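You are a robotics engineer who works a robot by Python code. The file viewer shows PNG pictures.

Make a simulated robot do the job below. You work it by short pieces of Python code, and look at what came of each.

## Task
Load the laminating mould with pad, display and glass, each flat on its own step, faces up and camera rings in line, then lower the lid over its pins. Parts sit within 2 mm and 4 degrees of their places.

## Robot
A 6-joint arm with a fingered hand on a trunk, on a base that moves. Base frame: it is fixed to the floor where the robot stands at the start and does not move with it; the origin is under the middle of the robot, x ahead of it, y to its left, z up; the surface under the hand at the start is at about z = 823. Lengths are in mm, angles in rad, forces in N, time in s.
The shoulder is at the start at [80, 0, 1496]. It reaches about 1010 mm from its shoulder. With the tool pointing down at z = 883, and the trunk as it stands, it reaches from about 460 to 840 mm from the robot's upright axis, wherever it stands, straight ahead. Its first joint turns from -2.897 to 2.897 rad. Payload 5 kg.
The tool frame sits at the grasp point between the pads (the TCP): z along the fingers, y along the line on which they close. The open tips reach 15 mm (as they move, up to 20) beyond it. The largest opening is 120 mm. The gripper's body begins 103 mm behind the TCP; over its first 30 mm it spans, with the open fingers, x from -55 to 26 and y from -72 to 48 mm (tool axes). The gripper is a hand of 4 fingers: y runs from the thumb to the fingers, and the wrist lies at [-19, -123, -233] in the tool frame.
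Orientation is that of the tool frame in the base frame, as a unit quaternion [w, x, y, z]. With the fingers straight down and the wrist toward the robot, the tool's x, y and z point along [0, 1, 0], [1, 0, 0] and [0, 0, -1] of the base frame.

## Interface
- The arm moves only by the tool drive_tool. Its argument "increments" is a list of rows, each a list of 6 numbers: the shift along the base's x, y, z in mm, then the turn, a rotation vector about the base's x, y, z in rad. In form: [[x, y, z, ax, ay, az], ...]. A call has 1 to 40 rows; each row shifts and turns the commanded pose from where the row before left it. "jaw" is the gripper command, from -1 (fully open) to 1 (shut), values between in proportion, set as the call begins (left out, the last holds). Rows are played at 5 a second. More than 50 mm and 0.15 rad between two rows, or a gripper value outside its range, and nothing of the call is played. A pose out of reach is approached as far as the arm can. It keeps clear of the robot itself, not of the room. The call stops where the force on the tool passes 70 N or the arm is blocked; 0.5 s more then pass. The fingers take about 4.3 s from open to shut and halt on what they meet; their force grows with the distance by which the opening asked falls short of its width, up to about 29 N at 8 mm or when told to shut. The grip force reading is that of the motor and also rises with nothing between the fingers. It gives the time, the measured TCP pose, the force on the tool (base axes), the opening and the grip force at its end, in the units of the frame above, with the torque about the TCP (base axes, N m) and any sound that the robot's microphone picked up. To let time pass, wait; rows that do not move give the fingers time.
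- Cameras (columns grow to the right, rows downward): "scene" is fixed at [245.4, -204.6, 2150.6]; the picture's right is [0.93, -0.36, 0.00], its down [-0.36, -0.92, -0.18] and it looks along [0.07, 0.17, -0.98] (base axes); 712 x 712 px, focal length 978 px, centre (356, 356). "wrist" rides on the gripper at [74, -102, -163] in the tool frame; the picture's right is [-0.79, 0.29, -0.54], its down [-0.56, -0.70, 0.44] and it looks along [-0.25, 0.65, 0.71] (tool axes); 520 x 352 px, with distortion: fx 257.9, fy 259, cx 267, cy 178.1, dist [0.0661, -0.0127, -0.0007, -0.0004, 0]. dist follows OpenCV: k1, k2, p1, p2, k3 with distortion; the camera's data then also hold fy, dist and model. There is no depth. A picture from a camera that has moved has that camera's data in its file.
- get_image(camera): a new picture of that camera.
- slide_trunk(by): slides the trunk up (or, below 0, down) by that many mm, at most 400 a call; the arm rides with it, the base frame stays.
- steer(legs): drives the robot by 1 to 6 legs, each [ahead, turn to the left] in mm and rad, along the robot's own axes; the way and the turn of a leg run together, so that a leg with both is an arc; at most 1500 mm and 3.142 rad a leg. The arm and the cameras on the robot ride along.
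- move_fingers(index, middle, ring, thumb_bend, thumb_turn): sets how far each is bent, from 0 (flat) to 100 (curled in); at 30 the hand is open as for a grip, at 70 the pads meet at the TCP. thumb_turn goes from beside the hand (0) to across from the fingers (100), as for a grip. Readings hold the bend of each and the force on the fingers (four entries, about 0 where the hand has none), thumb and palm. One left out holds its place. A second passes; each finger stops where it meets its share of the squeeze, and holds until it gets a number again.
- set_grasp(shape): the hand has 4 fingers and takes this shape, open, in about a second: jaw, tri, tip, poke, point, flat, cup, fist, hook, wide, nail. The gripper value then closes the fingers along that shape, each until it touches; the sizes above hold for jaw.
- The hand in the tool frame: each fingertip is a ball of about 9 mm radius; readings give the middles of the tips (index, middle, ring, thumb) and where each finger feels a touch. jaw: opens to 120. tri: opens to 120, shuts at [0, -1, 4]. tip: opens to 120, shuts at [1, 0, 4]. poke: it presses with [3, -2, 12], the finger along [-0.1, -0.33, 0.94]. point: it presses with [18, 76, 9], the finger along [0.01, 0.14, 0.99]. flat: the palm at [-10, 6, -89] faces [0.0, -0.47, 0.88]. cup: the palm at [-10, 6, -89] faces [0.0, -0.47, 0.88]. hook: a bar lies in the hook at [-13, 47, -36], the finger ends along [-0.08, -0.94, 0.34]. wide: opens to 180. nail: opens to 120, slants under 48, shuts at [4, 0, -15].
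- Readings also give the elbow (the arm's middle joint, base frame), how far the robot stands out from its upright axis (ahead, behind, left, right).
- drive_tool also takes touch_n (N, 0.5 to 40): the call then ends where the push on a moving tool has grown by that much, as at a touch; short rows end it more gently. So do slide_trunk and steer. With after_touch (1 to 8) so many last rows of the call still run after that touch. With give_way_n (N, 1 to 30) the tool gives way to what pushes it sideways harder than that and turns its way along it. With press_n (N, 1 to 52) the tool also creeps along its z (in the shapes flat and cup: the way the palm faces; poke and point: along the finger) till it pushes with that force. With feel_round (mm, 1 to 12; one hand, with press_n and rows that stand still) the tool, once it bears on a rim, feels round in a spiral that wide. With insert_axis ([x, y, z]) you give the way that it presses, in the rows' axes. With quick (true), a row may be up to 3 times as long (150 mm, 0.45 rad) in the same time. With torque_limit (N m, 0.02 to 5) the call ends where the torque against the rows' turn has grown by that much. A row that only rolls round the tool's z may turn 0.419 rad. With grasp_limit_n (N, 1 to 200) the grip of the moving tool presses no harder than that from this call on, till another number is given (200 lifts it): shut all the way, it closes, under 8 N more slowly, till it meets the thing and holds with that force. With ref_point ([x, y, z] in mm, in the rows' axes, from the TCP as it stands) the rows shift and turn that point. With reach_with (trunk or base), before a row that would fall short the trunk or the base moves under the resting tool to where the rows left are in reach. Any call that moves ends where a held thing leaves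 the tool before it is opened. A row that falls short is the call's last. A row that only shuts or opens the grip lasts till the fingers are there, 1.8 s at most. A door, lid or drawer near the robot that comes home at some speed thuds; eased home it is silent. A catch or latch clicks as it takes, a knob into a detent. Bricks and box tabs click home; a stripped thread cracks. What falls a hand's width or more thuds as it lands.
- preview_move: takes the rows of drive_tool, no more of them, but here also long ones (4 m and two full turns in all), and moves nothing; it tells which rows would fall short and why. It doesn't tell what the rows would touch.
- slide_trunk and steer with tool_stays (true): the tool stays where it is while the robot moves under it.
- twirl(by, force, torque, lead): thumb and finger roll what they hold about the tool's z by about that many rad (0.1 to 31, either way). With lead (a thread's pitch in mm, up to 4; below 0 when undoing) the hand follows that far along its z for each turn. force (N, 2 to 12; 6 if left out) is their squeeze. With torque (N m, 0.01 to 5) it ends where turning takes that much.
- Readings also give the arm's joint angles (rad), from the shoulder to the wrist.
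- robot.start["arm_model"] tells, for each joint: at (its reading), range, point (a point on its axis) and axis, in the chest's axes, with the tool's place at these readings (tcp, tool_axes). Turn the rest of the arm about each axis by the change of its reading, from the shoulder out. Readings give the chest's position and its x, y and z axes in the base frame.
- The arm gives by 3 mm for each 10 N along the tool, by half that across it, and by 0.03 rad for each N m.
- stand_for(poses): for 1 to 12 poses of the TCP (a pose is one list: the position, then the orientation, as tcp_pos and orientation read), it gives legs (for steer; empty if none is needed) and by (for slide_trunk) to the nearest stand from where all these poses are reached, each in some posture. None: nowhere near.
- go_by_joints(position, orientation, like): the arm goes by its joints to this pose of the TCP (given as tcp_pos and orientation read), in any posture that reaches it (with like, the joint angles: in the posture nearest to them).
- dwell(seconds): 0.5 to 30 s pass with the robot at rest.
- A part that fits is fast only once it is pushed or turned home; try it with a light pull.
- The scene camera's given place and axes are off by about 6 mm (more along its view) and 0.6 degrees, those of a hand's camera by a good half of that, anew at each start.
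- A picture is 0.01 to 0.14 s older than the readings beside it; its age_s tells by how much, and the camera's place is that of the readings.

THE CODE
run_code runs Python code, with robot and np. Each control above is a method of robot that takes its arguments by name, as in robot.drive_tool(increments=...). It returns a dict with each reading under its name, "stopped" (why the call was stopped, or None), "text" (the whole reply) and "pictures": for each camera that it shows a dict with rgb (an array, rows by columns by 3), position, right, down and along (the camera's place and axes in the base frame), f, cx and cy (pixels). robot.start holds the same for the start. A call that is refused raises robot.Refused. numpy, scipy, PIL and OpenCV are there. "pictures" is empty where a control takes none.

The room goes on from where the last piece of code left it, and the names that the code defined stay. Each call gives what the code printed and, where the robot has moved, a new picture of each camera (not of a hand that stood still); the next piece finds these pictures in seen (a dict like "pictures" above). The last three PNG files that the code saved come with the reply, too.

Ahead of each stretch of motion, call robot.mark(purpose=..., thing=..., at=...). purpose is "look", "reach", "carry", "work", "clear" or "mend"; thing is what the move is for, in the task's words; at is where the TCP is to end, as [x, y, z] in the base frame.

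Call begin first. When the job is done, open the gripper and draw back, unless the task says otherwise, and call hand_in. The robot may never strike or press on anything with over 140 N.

Request:
begin()

```text
The code runs in /workdir/runs/start0.
time: 0.0
tcp_pos: [595.3, -26.5, 1069.5]
orientation: [0.0, 0.707, 0.707, 0.0]
wrist_force: [0.2, -0.3, -0.4]
ft_torque: [0.0, 0.02, 0.0]
width: 119.6
gripper_force: 0.1
shape: jaw
bend: [30.0, 30.0, 30.0, 30.0, 97.0]
finger forces: [0.0, 0.1, 0.1, 0.0, 0.1, 0.1]
fingertips: [[8.3, 68.3, 4.2], [-14.0, 69.5, 5.5], [-35.3, 68.7, 0.0], [0.2, -69.3, 2.5]]
joint angles: [0.117, 0.194, 0.0, 2.11, 0.07, -1.66, -0.087]
elbow: [193.7, -16.0, 1103.2]
trunk travel left (down, up): [-775.0, 65.0]
robot x, y, heading: [3.3, 0.6, 0.003]
stands out: [687.0, 296.0, 338.0, 338.0]
chest position: [0.8, 0.4, 1495.9]
chest axes: [[1.0, 0.0, -0.0001], [0.0, 1.0, 0.0], [0.0001, 0.0, 1.0]]
at 0 s; pictures: scene, wrist
```

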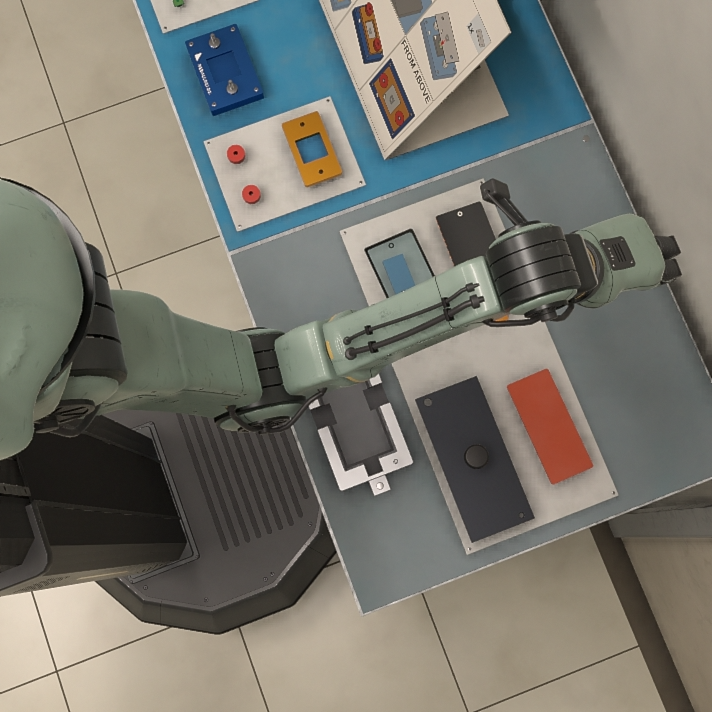

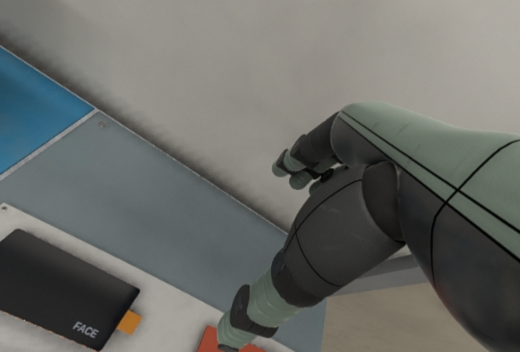

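```python
from PIL import Image
import cv2
s=robot.start
for k,v in s.items():
    if k not in('pictures','text'): print(k,v)
for c,p in s['pictures'].items():
    print(c,{k:v for k,v in p.items() if k!='rgb'})
def crop(p,box,sc,name):
    im=Image.fromarray(p['rgb']).crop(box); im=im.resize((int(im.width*sc),int(im.height*sc)),Image.BICUBIC); im.save(name)
crop(s['pictures']['scene'],(290,340,630,580),4,'a.png')
crop(s['pictures']['scene'],(320,160,560,340),5,'b.png')
crop(s['pictures']['scene'],(300,0,540,180),5,'c.png')
```

```text
stopped None
time 0.0
tcp_pos [595.3, -26.5, 1069.5]
orientation [0.0, 0.707, 0.707, 0.0]
wrist_force [0.2, -0.3, -0.4]
ft_torque [0.0, 0.02, 0.0]
width 119.6
gripper_force 0.1
shape jaw
bend [30.0, 30.0, 30.0, 30.0, 97.0]
finger forces [0.0, 0.1, 0.1, 0.0, 0.1, 0.1]
fingertips [[8.3, 68.3, 4.2], [-14.0, 69.5, 5.5], [-35.3, 68.7, 0.0], [0.2, -69.3, 2.5]]
joint angles [0.117, 0.194, 0.0, 2.11, 0.07, -1.66, -0.087]
elbow [193.7, -16.0, 1103.2]
trunk travel left (down, up) [-775.0, 65.0]
robot x, y, heading [3.3, 0.6, 0.003]
stands out [687.0, 296.0, 338.0, 338.0]
chest position [0.8, 0.4, 1495.9]
chest axes [[1.0, 0.0, -0.0001], [0.0, 1.0, 0.0], [0.0001, 0.0, 1.0]]
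arm_model {'at': [0.11624, 0.19373, 0.0, 2.10958, 0.07016, -1.66051, -0.08674], 'range': [[-2.86234, 2.86234], [-1.15192, 2.16421], [0.0, 0.0], [0.03491, 2.56563], [-2.86234, 2.86234], [-2.00713, 2.00713], [-3.00197, 3.00197]], 'point': [[79.9, 0.0, 105.1], [79.9, 0.0, 0.1], [103.3, -2.7, -119.8], [195.5, -13.5, -392.0], [301.5, -25.9, -348.0], [472.2, -45.8, -193.4], [514.3, -45.8, -249.3]], 'axis': [[0.0001, 0.0, -1.0], [-0.116, -0.9933, 0.0], [0.0, 0.0, 0.0], [-0.116, -0.9933, 0.0], [0.7384, -0.0862, 0.6688], [-0.0691, -0.9962, -0.0521], [0.6019, 0.0, -0.7986]], 'slides': [False, False, False, False, False, False, False], 'tcp': [595.2, -26.3, -426.4], 'tool_axes': [[0.0, 1.0, 0.0], [1.0, 0.0, 0.0001], [0.0001, 0.0, -1.0]]}
scene {'position': array([ 245.4, -204.6, 2150.6]), 'right': array([ 0.9317, -0.3633,  0.    ]), 'down': array([-0.357 , -0.9156, -0.1847]), 'along': array([ 0.0671,  0.1721, -0.9828]), 'f': 978.1, 'cx': 356.0, 'cy': 356.0, 'age_s': 0.069}
wrist {'position': array([ 493. ,   46.6, 1232.1]), 'right': array([ 0.2874, -0.7894,  0.5425]), 'down': array([-0.6999, -0.5598, -0.4436]), 'along': array([ 0.6538, -0.2523, -0.7133]), 'f': 257.9, 'cx': 267.0, 'cy': 178.1, 'fy': 259.0, 'dist': array([ 0.0661, -0.0127, -0.0007, -0.0004,  0.    ]), 'model': 'radial', 'age_s': 0.048}
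at 0 s; pictures: a.png, b.png, c.png
```

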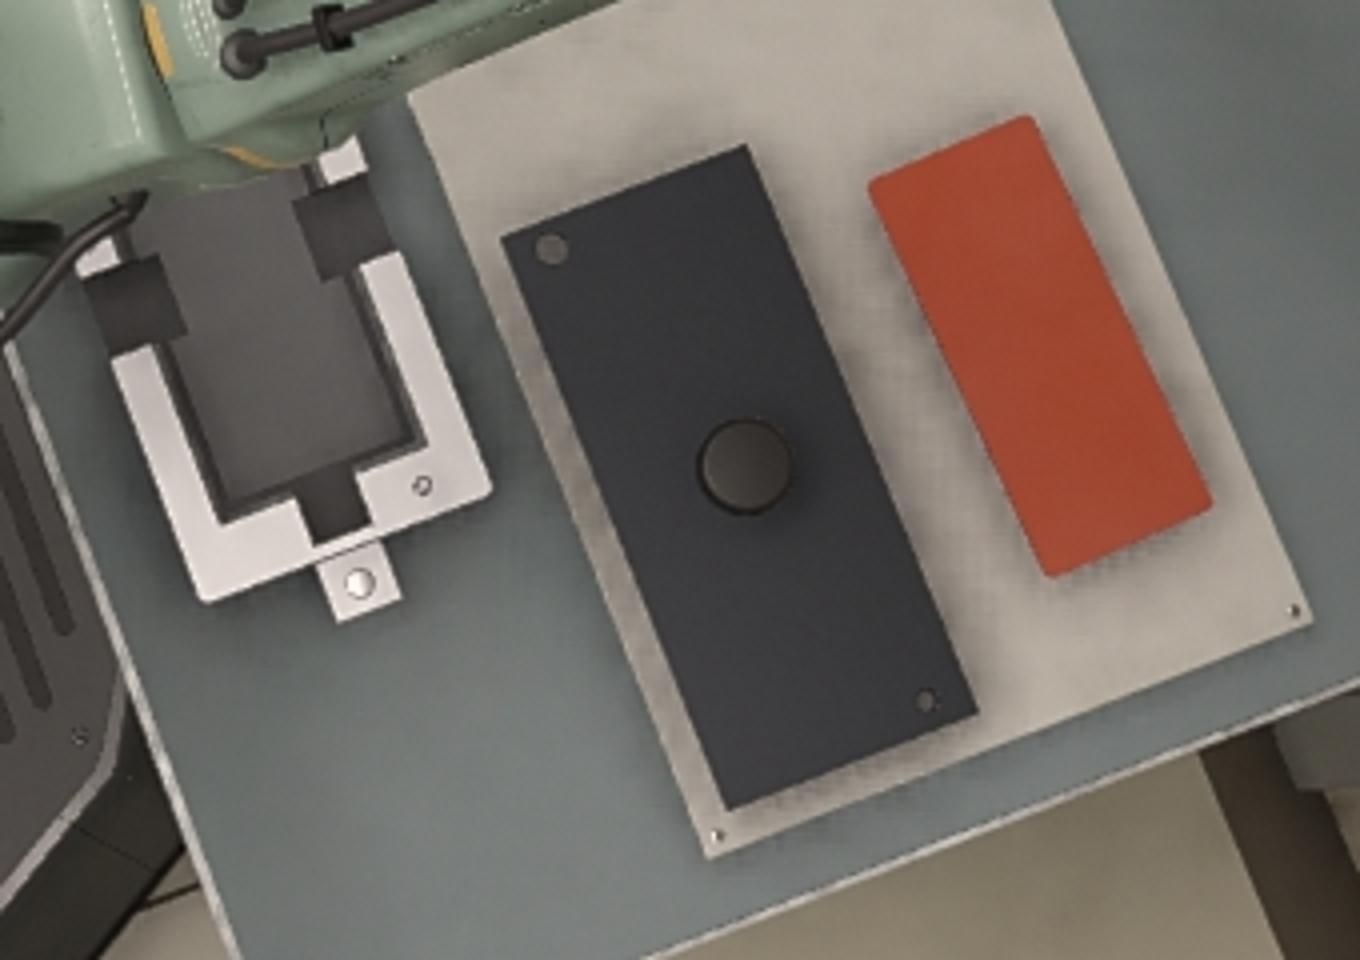

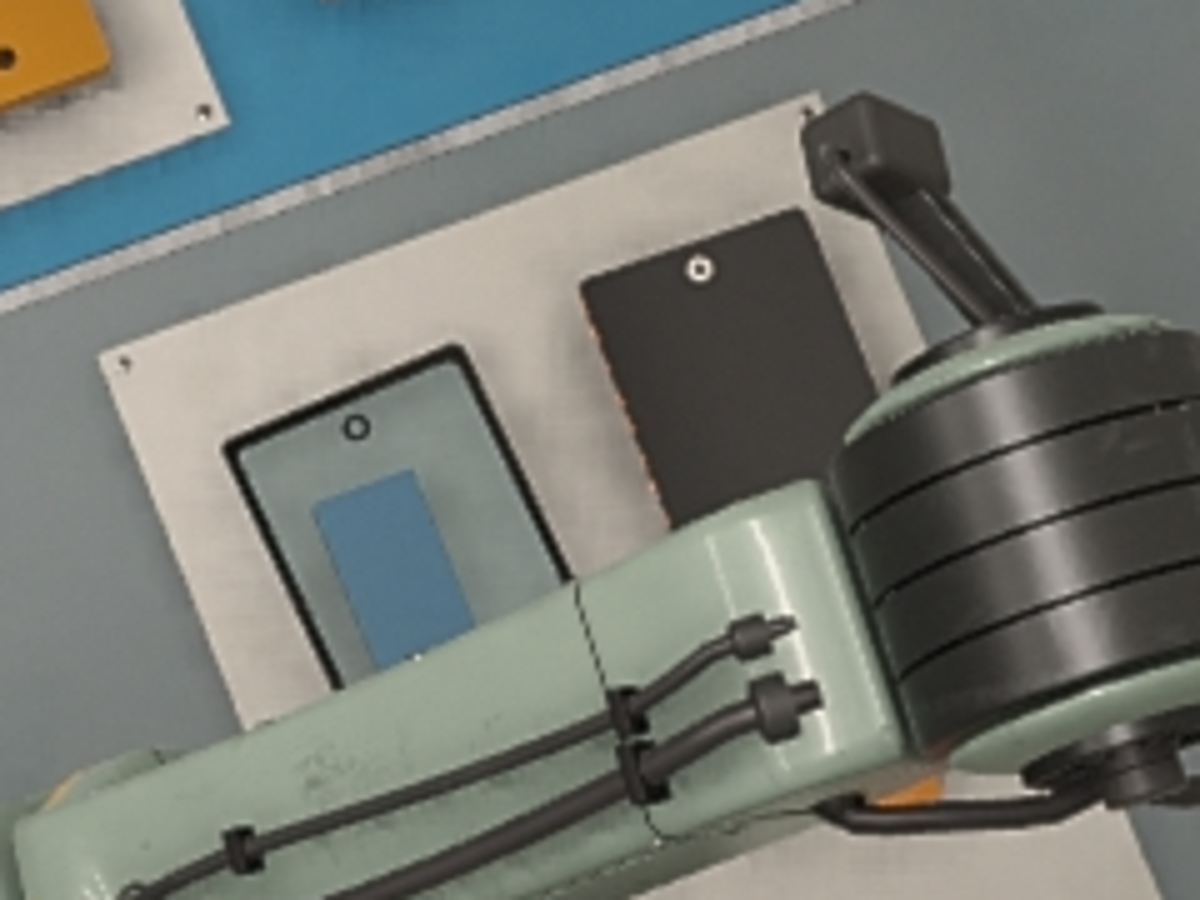

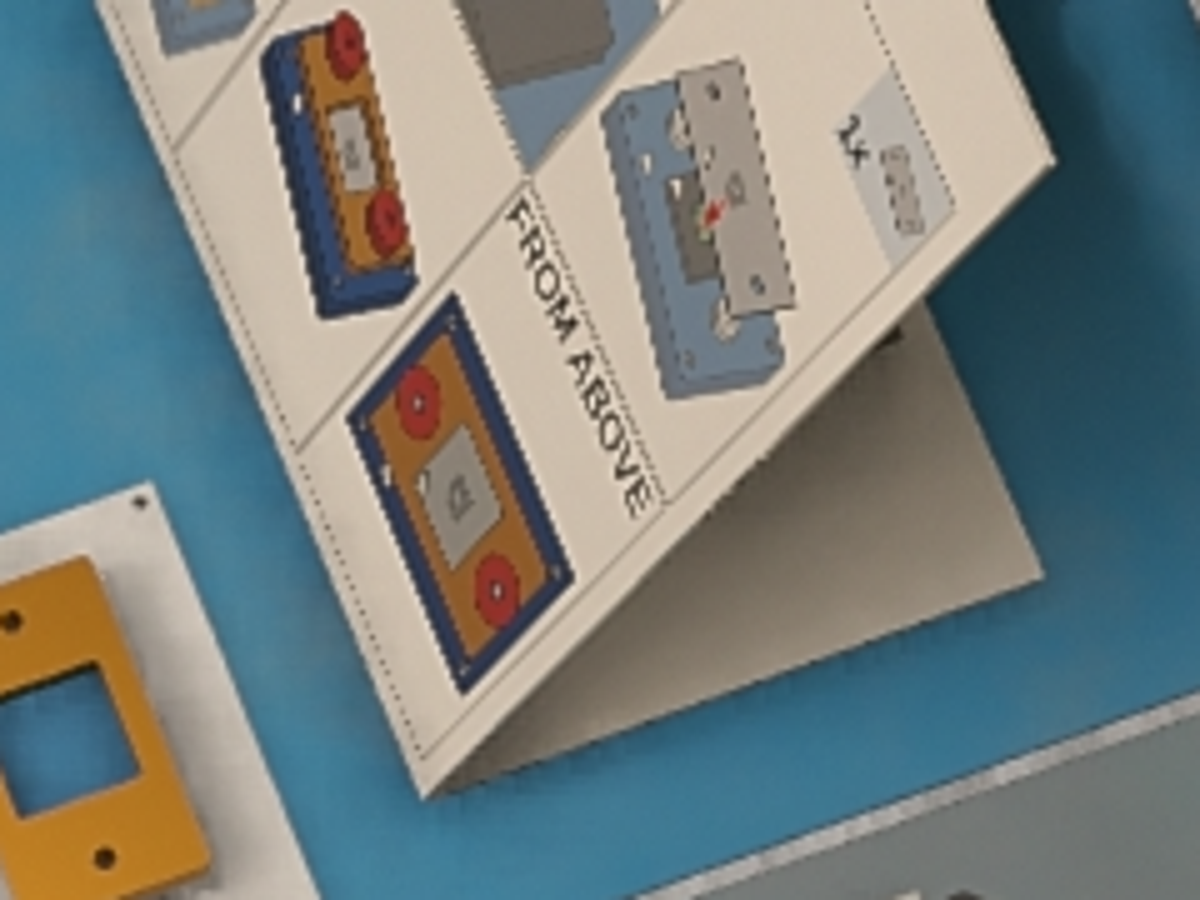

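```python
from scipy.spatial.transform import Rotation as Rot
from PIL import ImageDraw
def camR(p): return np.array([p['right'],p['down'],p['along']],float)
def K(p): return np.array([[p['f'],0,p['cx']],[0,p.get('fy',p['f']),p['cy']],[0,0,1.]])
def D(p): return np.array(p.get('dist',np.zeros(5)),float)
def proj(p,P):
    P=np.asarray(P,float); sh=P.shape[:-1]
    Q=(P.reshape(-1,3)-p['position'])@camR(p).T
    x=Q[:,0]/Q[:,2]; y=Q[:,1]/Q[:,2]; k1,k2,p1,p2,k3=D(p); r2=x*x+y*y
    f=1+k1*r2+k2*r2**2+k3*r2**3
    xd=x*f+2*p1*x*y+p2*(r2+2*x*x); yd=y*f+p1*(r2+2*y*y)+2*p2*x*y
    k=K(p); uv=np.stack([xd*k[0,0]+k[0,2],yd*k[1,1]+k[1,2]],-1)
    uv[(Q[:,2]<=0)|(r2>3)]=-1000
    return uv.reshape(*sh,2)
def ray(p,uv):
    n=cv2.undistortPointsIter(np.array(uv,float).reshape(-1,1,2),K(p),D(p),None,None,(3,50,1e-9)).reshape(-1,2) if hasattr(cv2,'undistortPointsIter') else cv2.undistortPoints(np.array(uv,float).reshape(-1,1,2),K(p),D(p)).reshape(-1,2)
    return np.c_[n,np.ones(len(n))]@camR(p)
def hit(p,uv,z):
    d=ray(p,uv); t=(z-p['position'][2])/d[:,2]; return p['position']+d*t[:,None]
def top(p,xr,yr,z,sc=3,name=None,grid=20,rgb=None):
    # picture: up=+x, left=+y
    xs=np.arange(xr[1],xr[0],-1/sc); ys=np.arange(yr[1],yr[0],-1/sc)
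    X,Y=np.meshgrid(xs,ys,indexing='ij'); uv=proj(p,np.stack([X,Y,np.full_like(X,z)],-1)).astype(np.float32)
    a=cv2.remap(p['rgb'] if rgb is None else rgb,uv[...,0],uv[...,1],cv2.INTER_CUBIC)
    if name:
        im=Image.fromarray(np.clip(a,0,255).astype(np.uint8)); d=ImageDraw.Draw(im)
        if grid:
            gx=np.arange(np.ceil(xr[0]/grid)*grid,xr[1],grid); gy=np.arange(np.ceil(yr[0]/grid)*grid,yr[1],grid)
            for x in gx:
                d.text((0,(xr[1]-x)*sc-5),str(int(x)),fill=(255,255,0))
                for y in gy:
                    u,v=(yr[1]-y)*sc,(xr[1]-x)*sc; d.line([u-2,v,u+2,v],fill=(0,255,0)); d.line([u,v-2,u,v+2],fill=(0,255,0))
            for y in gy: d.text(((yr[1]-y)*sc-10,0),str(int(y)),fill=(255,255,0))
        im.save(name)
    return a
def avg(cam,n=8):
    ps=[robot.get_image(camera=cam)['pictures'][cam] for i in range(n)]
    p=dict(ps[-1]); p['f32']=np.mean([q['rgb'].astype(np.float32) for q in ps],0); p['rgb']=np.clip(p['f32']+.5,0,255).astype(np.uint8); return p
S0=avg('scene'); W0=avg('wrist')
top(S0,(220,720),(-320,300),835,2,'a.png',50)
top(W0,(400,800),(-320,300),835,2,'b.png',50)
crop(W0,(0,180,300,352),4,'c.png')
```

```text
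at 0 s; pictures: a.png, b.png, c.png
```

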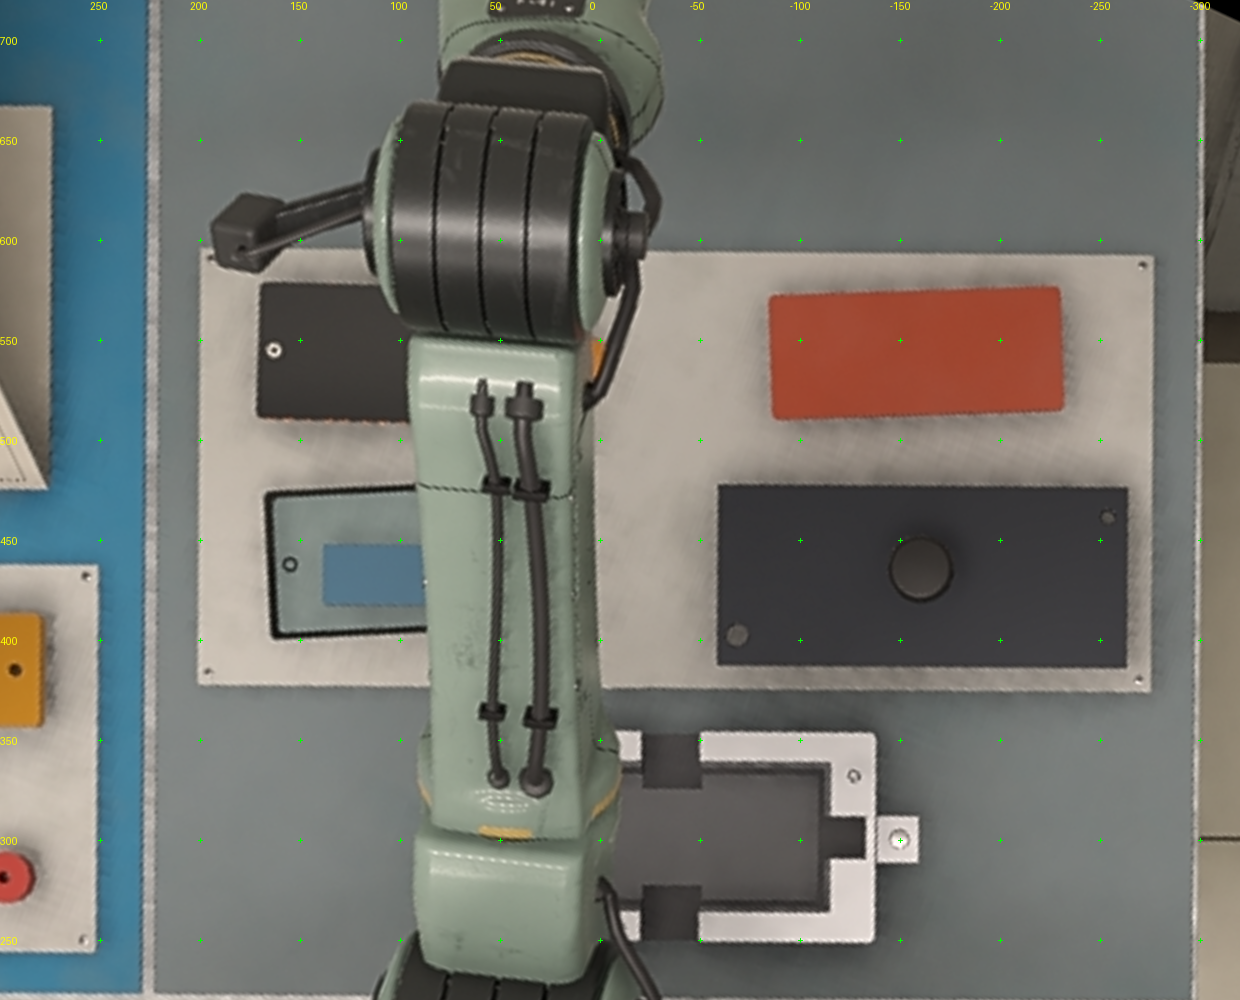

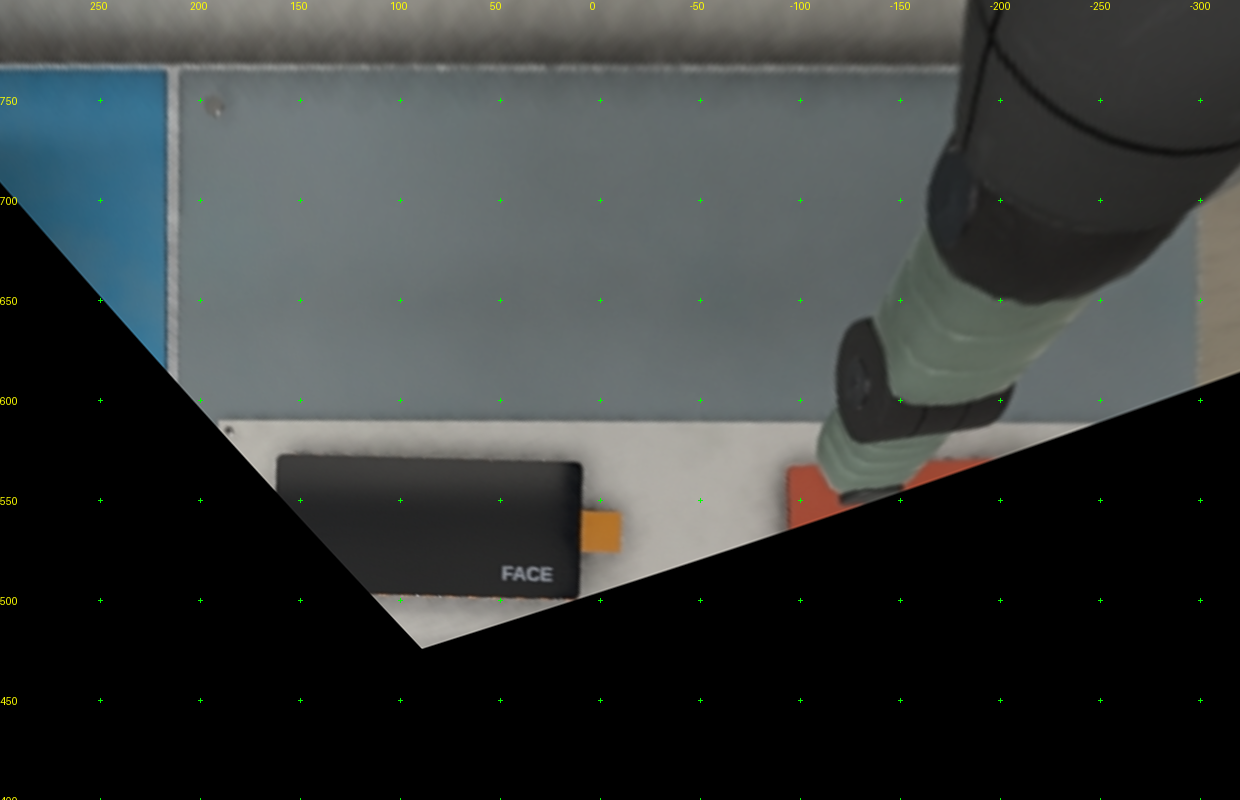

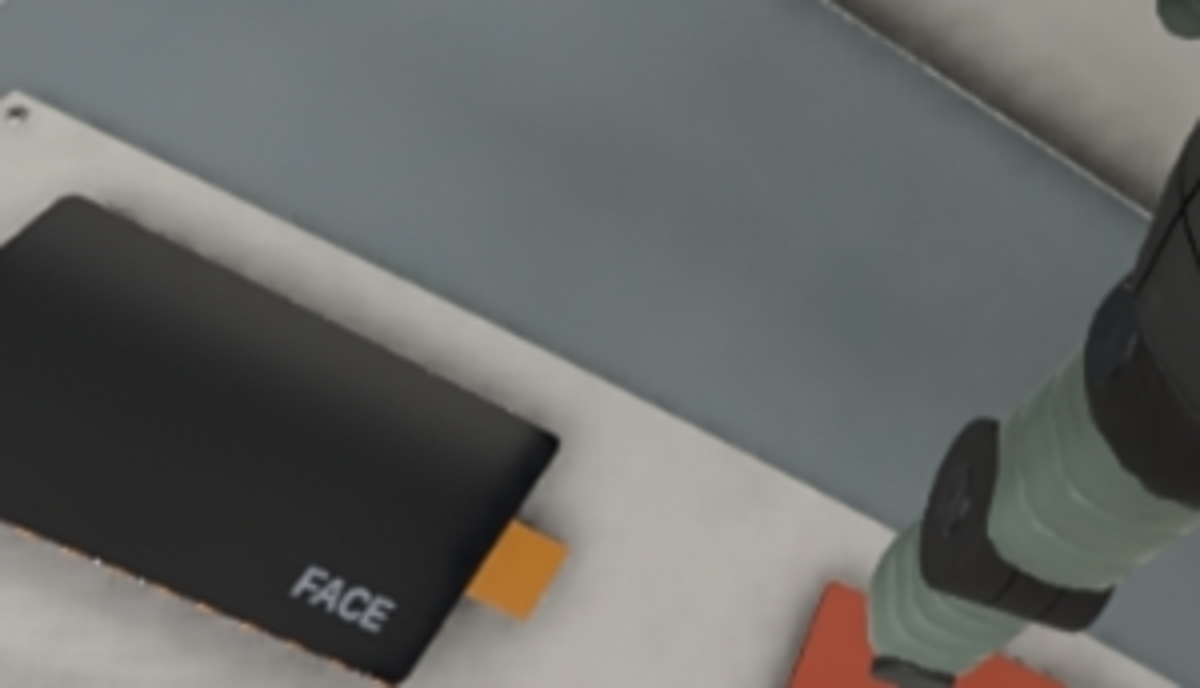

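```python
q0=[0,0.7071,0.7071,0]
poses=[[298,-40,835]+q0,[298,-40,920]+q0,[545,-160,835]+q0,[545,-160,900]+q0,[543,90,835]+q0,[440,90,835]+q0,[435,-160,850]+q0]
r=robot.stand_for(poses=poses); print(r['text'])
p0=np.array(robot.start['tcp_pos'])
for x in (300,400,440,470,500,530,750,780,810):
  for z in (835,930):
    r=robot.preview_move(increments=[list(np.array([x,-40 if x<600 else -160,z])-p0)+[0,0,0]]); print(x,z,r['text'][:300])
```

```text
legs: [[0.0, -0.785], [-106.1, 0.0], [0.0, 1.047]]
by: -100.0
300 835 would fall short: row 1 (row 1: the arm would meet the robot's body; short by 191.0 mm and 0.0 rad; no clear posture reaches the last pose from here; it does with the base 100.0 mm ahead and 0.0 to the left; it does with the tool turned by [0.192, -0.192, 0.0] rad about the base axes; with reach_wit
300 930 would fall short: row 1 (row 1: the arm would meet the robot's body; short by 150.0 mm and 0.0 rad; no clear posture reaches the last pose from here; it does with the base 100.0 mm ahead and 0.0 to the left; it does with the tool turned by [0.192, -0.192, 0.0] rad about the base axes; with reach_wit
400 835 would fall short: row 1 (row 1: the arm would meet the robot's body; short by 91.0 mm and 0.0 rad; no clear posture reaches the last pose from here; it does with the base -100.0 mm ahead and 0.0 to the left; it does with the tool turned by [0.0, 0.262, 0.0] rad about the base axes; with reach_with t
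400 930 would fall short: row 1 (row 1: the arm would meet the robot's body; short by 57.0 mm and 0.0 rad; no clear posture reaches the last pose from here; it does with the base -100.0 mm ahead and 0.0 to the left; it does with the tool turned by [0.0, 0.262, 0.0] rad about the base axes; with reach_with t
440 835 would fall short: row 1 (row 1: the arm would meet the robot's body; short by 38.0 mm and 0.0 rad; the last pose is in reach with the trunk moved by -150.0 mm; with reach_with the robot looks for a place from which the rows are in reach)
fingertips at the last pose, as now bent (base frame): [[508.0
440 930 would fall short: row 1 (row 1: the arm would meet the robot's body; short by 16.0 mm and 0.0 rad; the last pose is in reach with the trunk moved by -50.0 mm; with reach_with the robot looks for a place from which the rows are in reach)
fingertips at the last pose, as now bent (base frame): [[508.0,
470 835 every row is in reach
fingertips at the last pose, as now bent (base frame): [[538.0, -32.0, 831.0], [539.0, -54.0, 830.0], [539.0, -76.0, 835.0], [401.0, -40.0, 833.0]]
470 930 every row is in reach
fingertips at the last pose, as now bent (base frame): [[538.0, -32.0, 926.0], [539.0, -54.0, 925.0], [539.0, -76.0, 930.0], [401.0, -40.0, 928.0]]
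500 835 every row is in reach
fingertips at the last pose, as now bent (base frame): [[568.0, -32.0, 831.0], [569.0, -54.0, 830.0], [569.0, -76.0, 835.0], [431.0, -40.0, 833.0]]
500 930 every row is in reach
fingertips at the last pose, as now bent (base frame): [[568.0, -32.0, 926.0], [569.0, -54.0, 925.0], [569.0, -76.0, 930.0], [431.0, -40.0, 928.0]]
530 835 every row is in reach
fingertips at the last pose, as now bent (base frame): [[598.0, -32.0, 831.0], [599.0, -54.0, 830.0], [599.0, -76.0, 835.0], [461.0, -40.0, 833.0]]
530 930 every row is in reach
fingertips at the last pose, as now bent (base frame): [[598.0, -32.0, 926.0], [599.0, -54.0, 925.0], [599.0, -76.0, 930.0], [461.0, -40.0, 928.0]]
750 835 every row is in reach
fingertips at the last pose, as now bent (base frame): [[818.0, -152.0, 831.0], [819.0, -174.0, 830.0], [819.0, -196.0, 835.0], [681.0, -160.0, 833.0]]
750 930 every row is in reach
fingertips at the last pose, as now bent (base frame): [[818.0, -152.0, 926.0], [819.0, -174.0, 925.0], [819.0, -196.0, 930.0], [681.0, -160.0, 928.0]]
780 835 every row is in reach
fingertips at the last pose, as now bent (base frame): [[848.0, -152.0, 831.0], [849.0, -174.0, 830.0], [849.0, -196.0, 835.0], [711.0, -160.0, 833.0]]
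780 930 every row is in reach
fingertips at the last pose, as now bent (base frame): [[848.0, -152.0, 926.0], [849.0, -174.0, 925.0], [849.0, -196.0, 930.0], [711.0, -160.0, 928.0]]
810 835 would fall short: row 1 (row 1: the arm is stretched; short by 13.0 mm and 0.0 rad; the last pose is in reach with the trunk moved by -150.0 mm; with reach_with the robot looks for a place from which the rows are in reach)
fingertips at the last pose, as now bent (base frame): [[878.0, -152.0, 831.0
810 930 every row is in reach
fingertips at the last pose, as now bent (base frame): [[878.0, -152.0, 926.0], [879.0, -174.0, 925.0], [879.0, -196.0, 930.0], [741.0, -160.0, 928.0]]
at 0 s; pictures: scene, wrist
```

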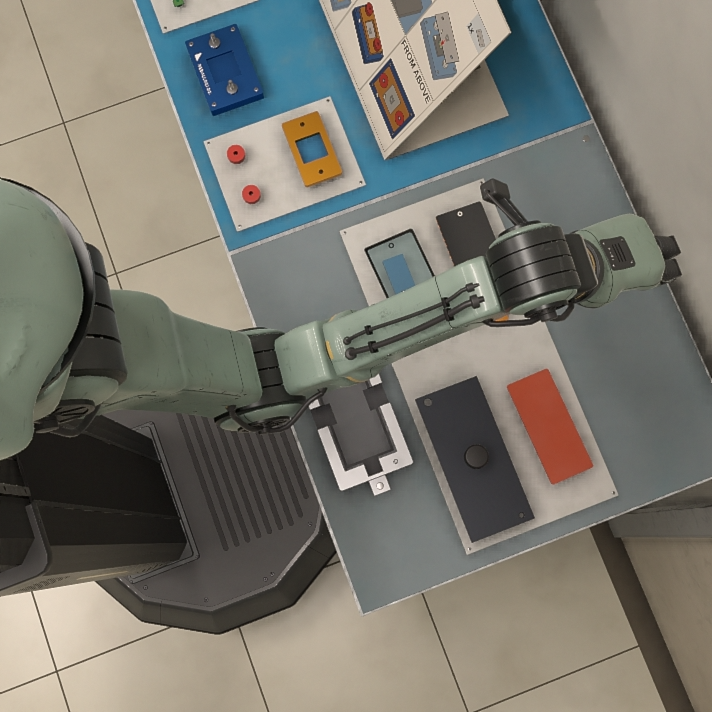

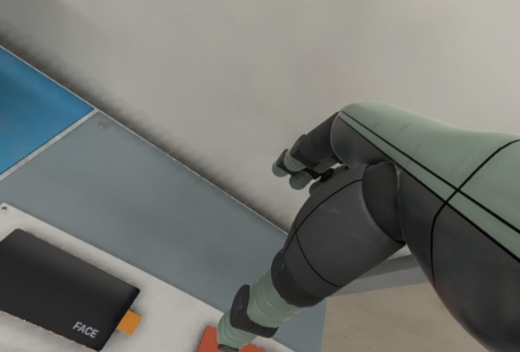

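```python
robot.mark(purpose="reach",thing="pad (stand from where mould and parts are in reach)",at=[390,-27,1069])
r=robot.steer(legs=[[-205,0]]); print(r['text'])
S1=avg('scene'); W1=avg('wrist')
top(S1,(220,720),(-320,300),835,2,'a.png',50)
top(W1,(220,720),(-320,300),835,2,'b.png',50)
crop(W1,(0,0,520,352),2.5,'c.png')
```

```text
time: 2.1
tcp_pos: [392.1, -27.3, 1071.2]
orientation: [0.001, 0.707, 0.707, 0.001]
wrist_force: [0.1, -1.2, 0.2]
ft_torque: [0.0, -0.01, 0.0]
width: 119.5
gripper_force: 0.1
shape: jaw
bend: [30.0, 30.0, 30.0, 30.0, 97.0]
finger forces: [0.0, 0.1, 0.0, 0.0, 0.0, 0.1]
fingertips: [[8.3, 68.3, 4.2], [-14.0, 69.5, 5.5], [-35.3, 68.7, 0.0], [-0.1, -70.0, 1.9]]
joint angles: [0.117, 0.194, 0.0, 2.11, 0.07, -1.662, -0.087]
elbow: [-7.5, -11.9, 1105.9]
trunk travel left (down, up): [-775.0, 65.0]
robot x, y, heading: [-203.0, -2.5, -0.001]
stands out: [686.0, 296.0, 338.0, 338.0]
chest position: [-202.6, 1.6, 1495.2]
chest axes: [[1.0, 0.0, 0.0012], [0.0, 1.0, 0.0], [-0.0012, 0.0, 1.0]]
at 2 s; pictures: scene, wrist, a.png, b.png, c.png
```

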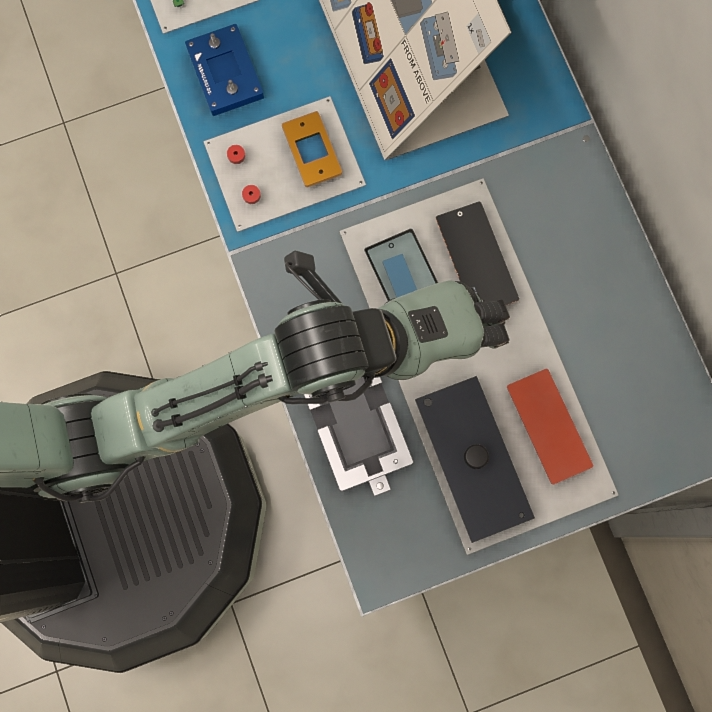

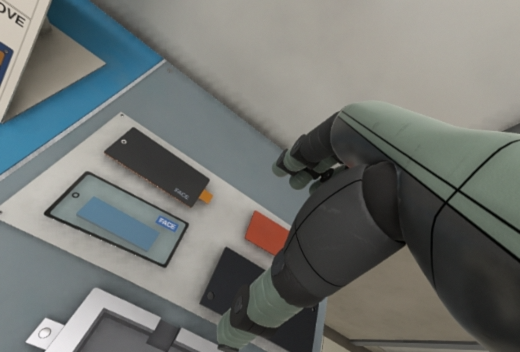

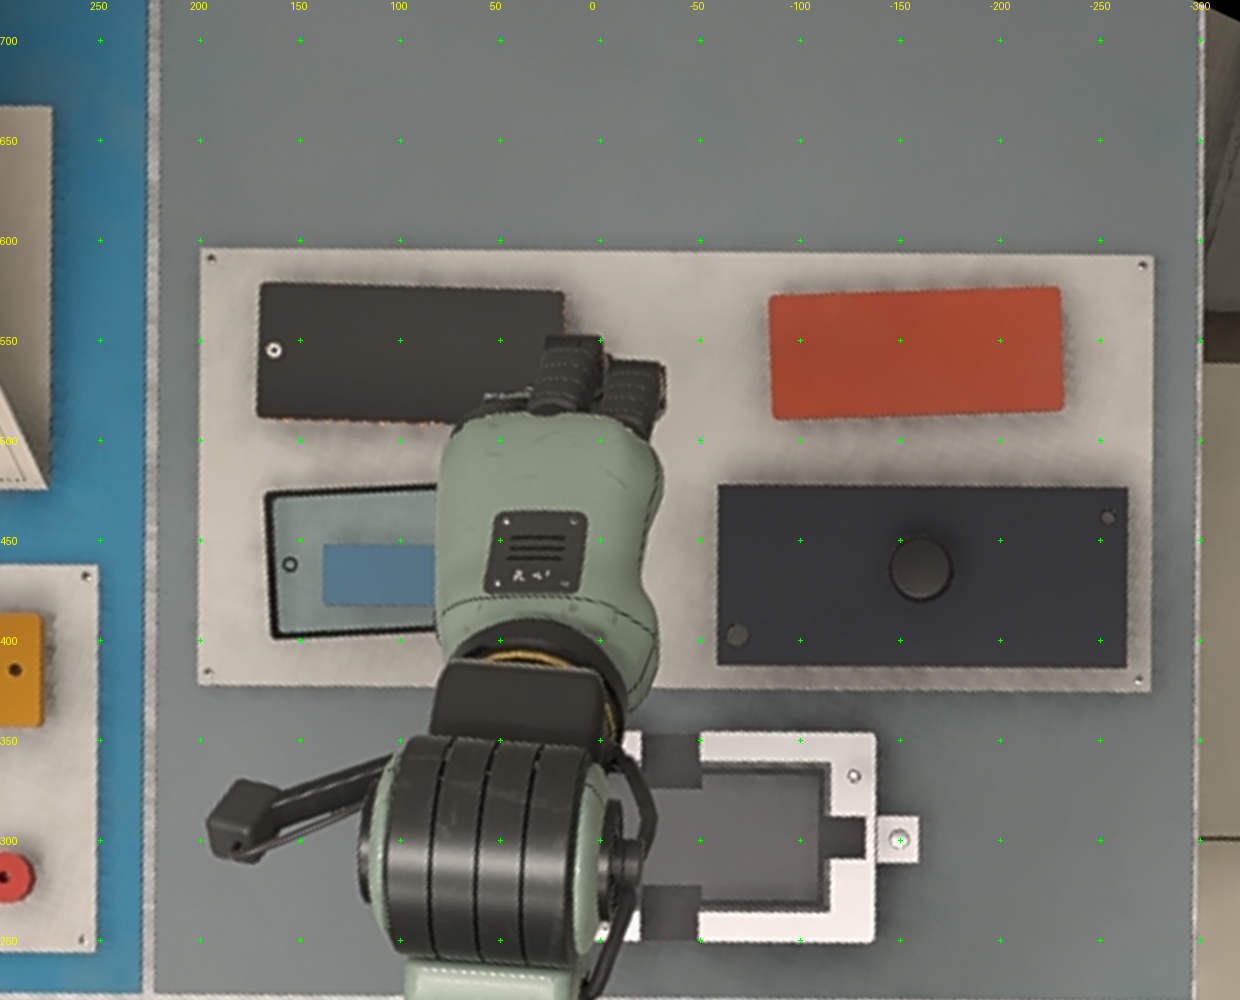

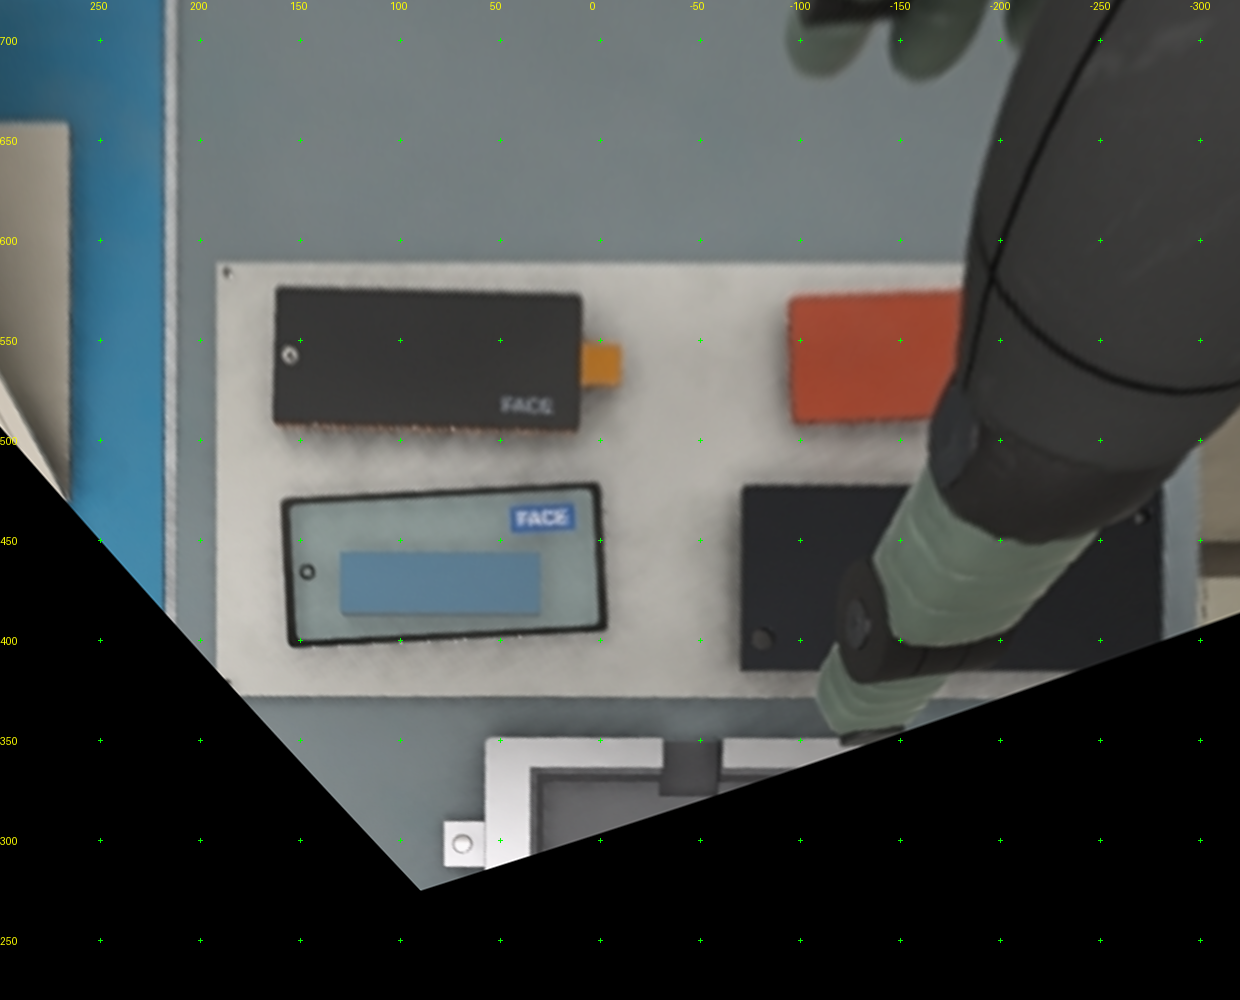

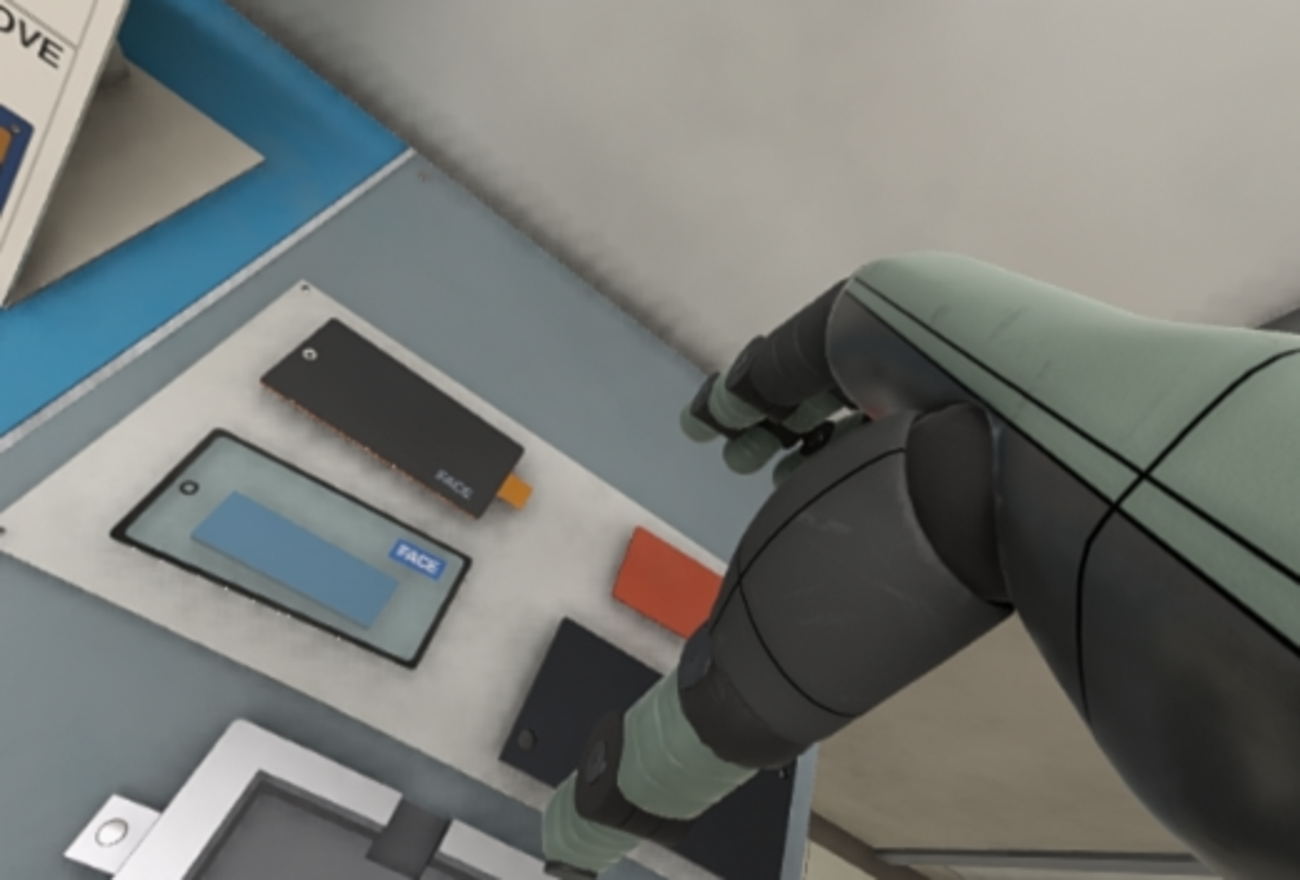

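```python
R0=Rot.from_matrix(np.array([[0,1,0],[1,0,0],[0,0,-1.]]).T)
def qrot(q): return Rot.from_quat([q[1],q[2],q[3],q[0]])
views={}
def snap(name,n=6):
    r=robot.get_image(camera='wrist')
    views[name]=dict(W=avg('wrist',n),S=avg('scene',n),r={k:v for k,v in r.items() if k!='pictures'})
    return views[name]
views['0']=dict(W=W0,S=S0,r={k:v for k,v in robot.start.items() if k!='pictures'})
views['1']=dict(W=W1,S=S1,r={k:v for k,v in r.items() if k!='pictures'})
last=r
def brief(r):
    print({k:r.get(k) for k in ('stopped','time','tcp_pos','orientation','wrist_force','ft_torque','width','gripper_force','finger forces','fingertips')})
    known=('time','tcp_pos','orientation','wrist_force','ft_torque','width','gripper_force','shape','bend','finger forces','fingertips','joint angles','elbow','trunk','robot x','stands out','chest')
    for l in r['text'].splitlines():
        if not l.startswith(known): print('  >',l)
print(robot.get_image(camera='wrist')['text'])
robot.mark(purpose="reach",thing="pad",at=[538,-165,845])
r=robot.set_grasp(shape='tip'); brief(r)
cmd=np.array(r['tcp_pos'])
tgt=np.array([490,-125,950.])
n=6
r=robot.drive_tool(increments=[list((tgt-cmd)/n)+[0,0,0]]*n,jaw=-0.4); brief(r); cmd=tgt
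v=snap('2')
top(v['S'],(220,720),(-320,300),843,2,'a.png',50)
top(v['W'],(220,720),(-320,300),843,2,'b.png',50)
crop(v['W'],(0,0,520,352),2.5,'c.png')
```

```text
taken
{'stopped': None, 'time': 3.0, 'tcp_pos': [394.6, -26.3, 1069.3], 'orientation': [0.0, 0.707, 0.707, 0.0], 'wrist_force': [0.1, 0.1, -0.3], 'ft_torque': [-0.01, 0.01, 0.0], 'width': 115.9, 'gripper_force': 0.0, 'finger forces': [0.0, 0.0, 0.1, 0.1, 0.0, 0.1], 'fingertips': [[-0.2, 63.8, 5.4], [-12.0, -4.4, -48.8], [-32.9, -8.5, -63.3], [-0.1, -70.0, 1.9]]}
{'stopped': None, 'time': 4.8, 'tcp_pos': [487.9, -125.5, 949.8], 'orientation': [0.0, 0.707, 0.707, 0.0], 'wrist_force': [-0.1, -0.1, 0.3], 'ft_torque': [-0.01, -0.01, 0.05], 'width': 83.2, 'gripper_force': 0.0, 'finger forces': [0.1, 0.0, 0.1, 0.0, 0.0, 0.0], 'fingertips': [[0.0, 51.1, 5.5], [-11.7, -3.9, -54.8], [-32.7, -7.6, -64.7], [0.3, -51.7, 4.4]]}
  > joints allow a turn about the tool's z of: [2.269, -1.571]
at 5 s; pictures: scene, wrist, a.png, b.png, c.png
```

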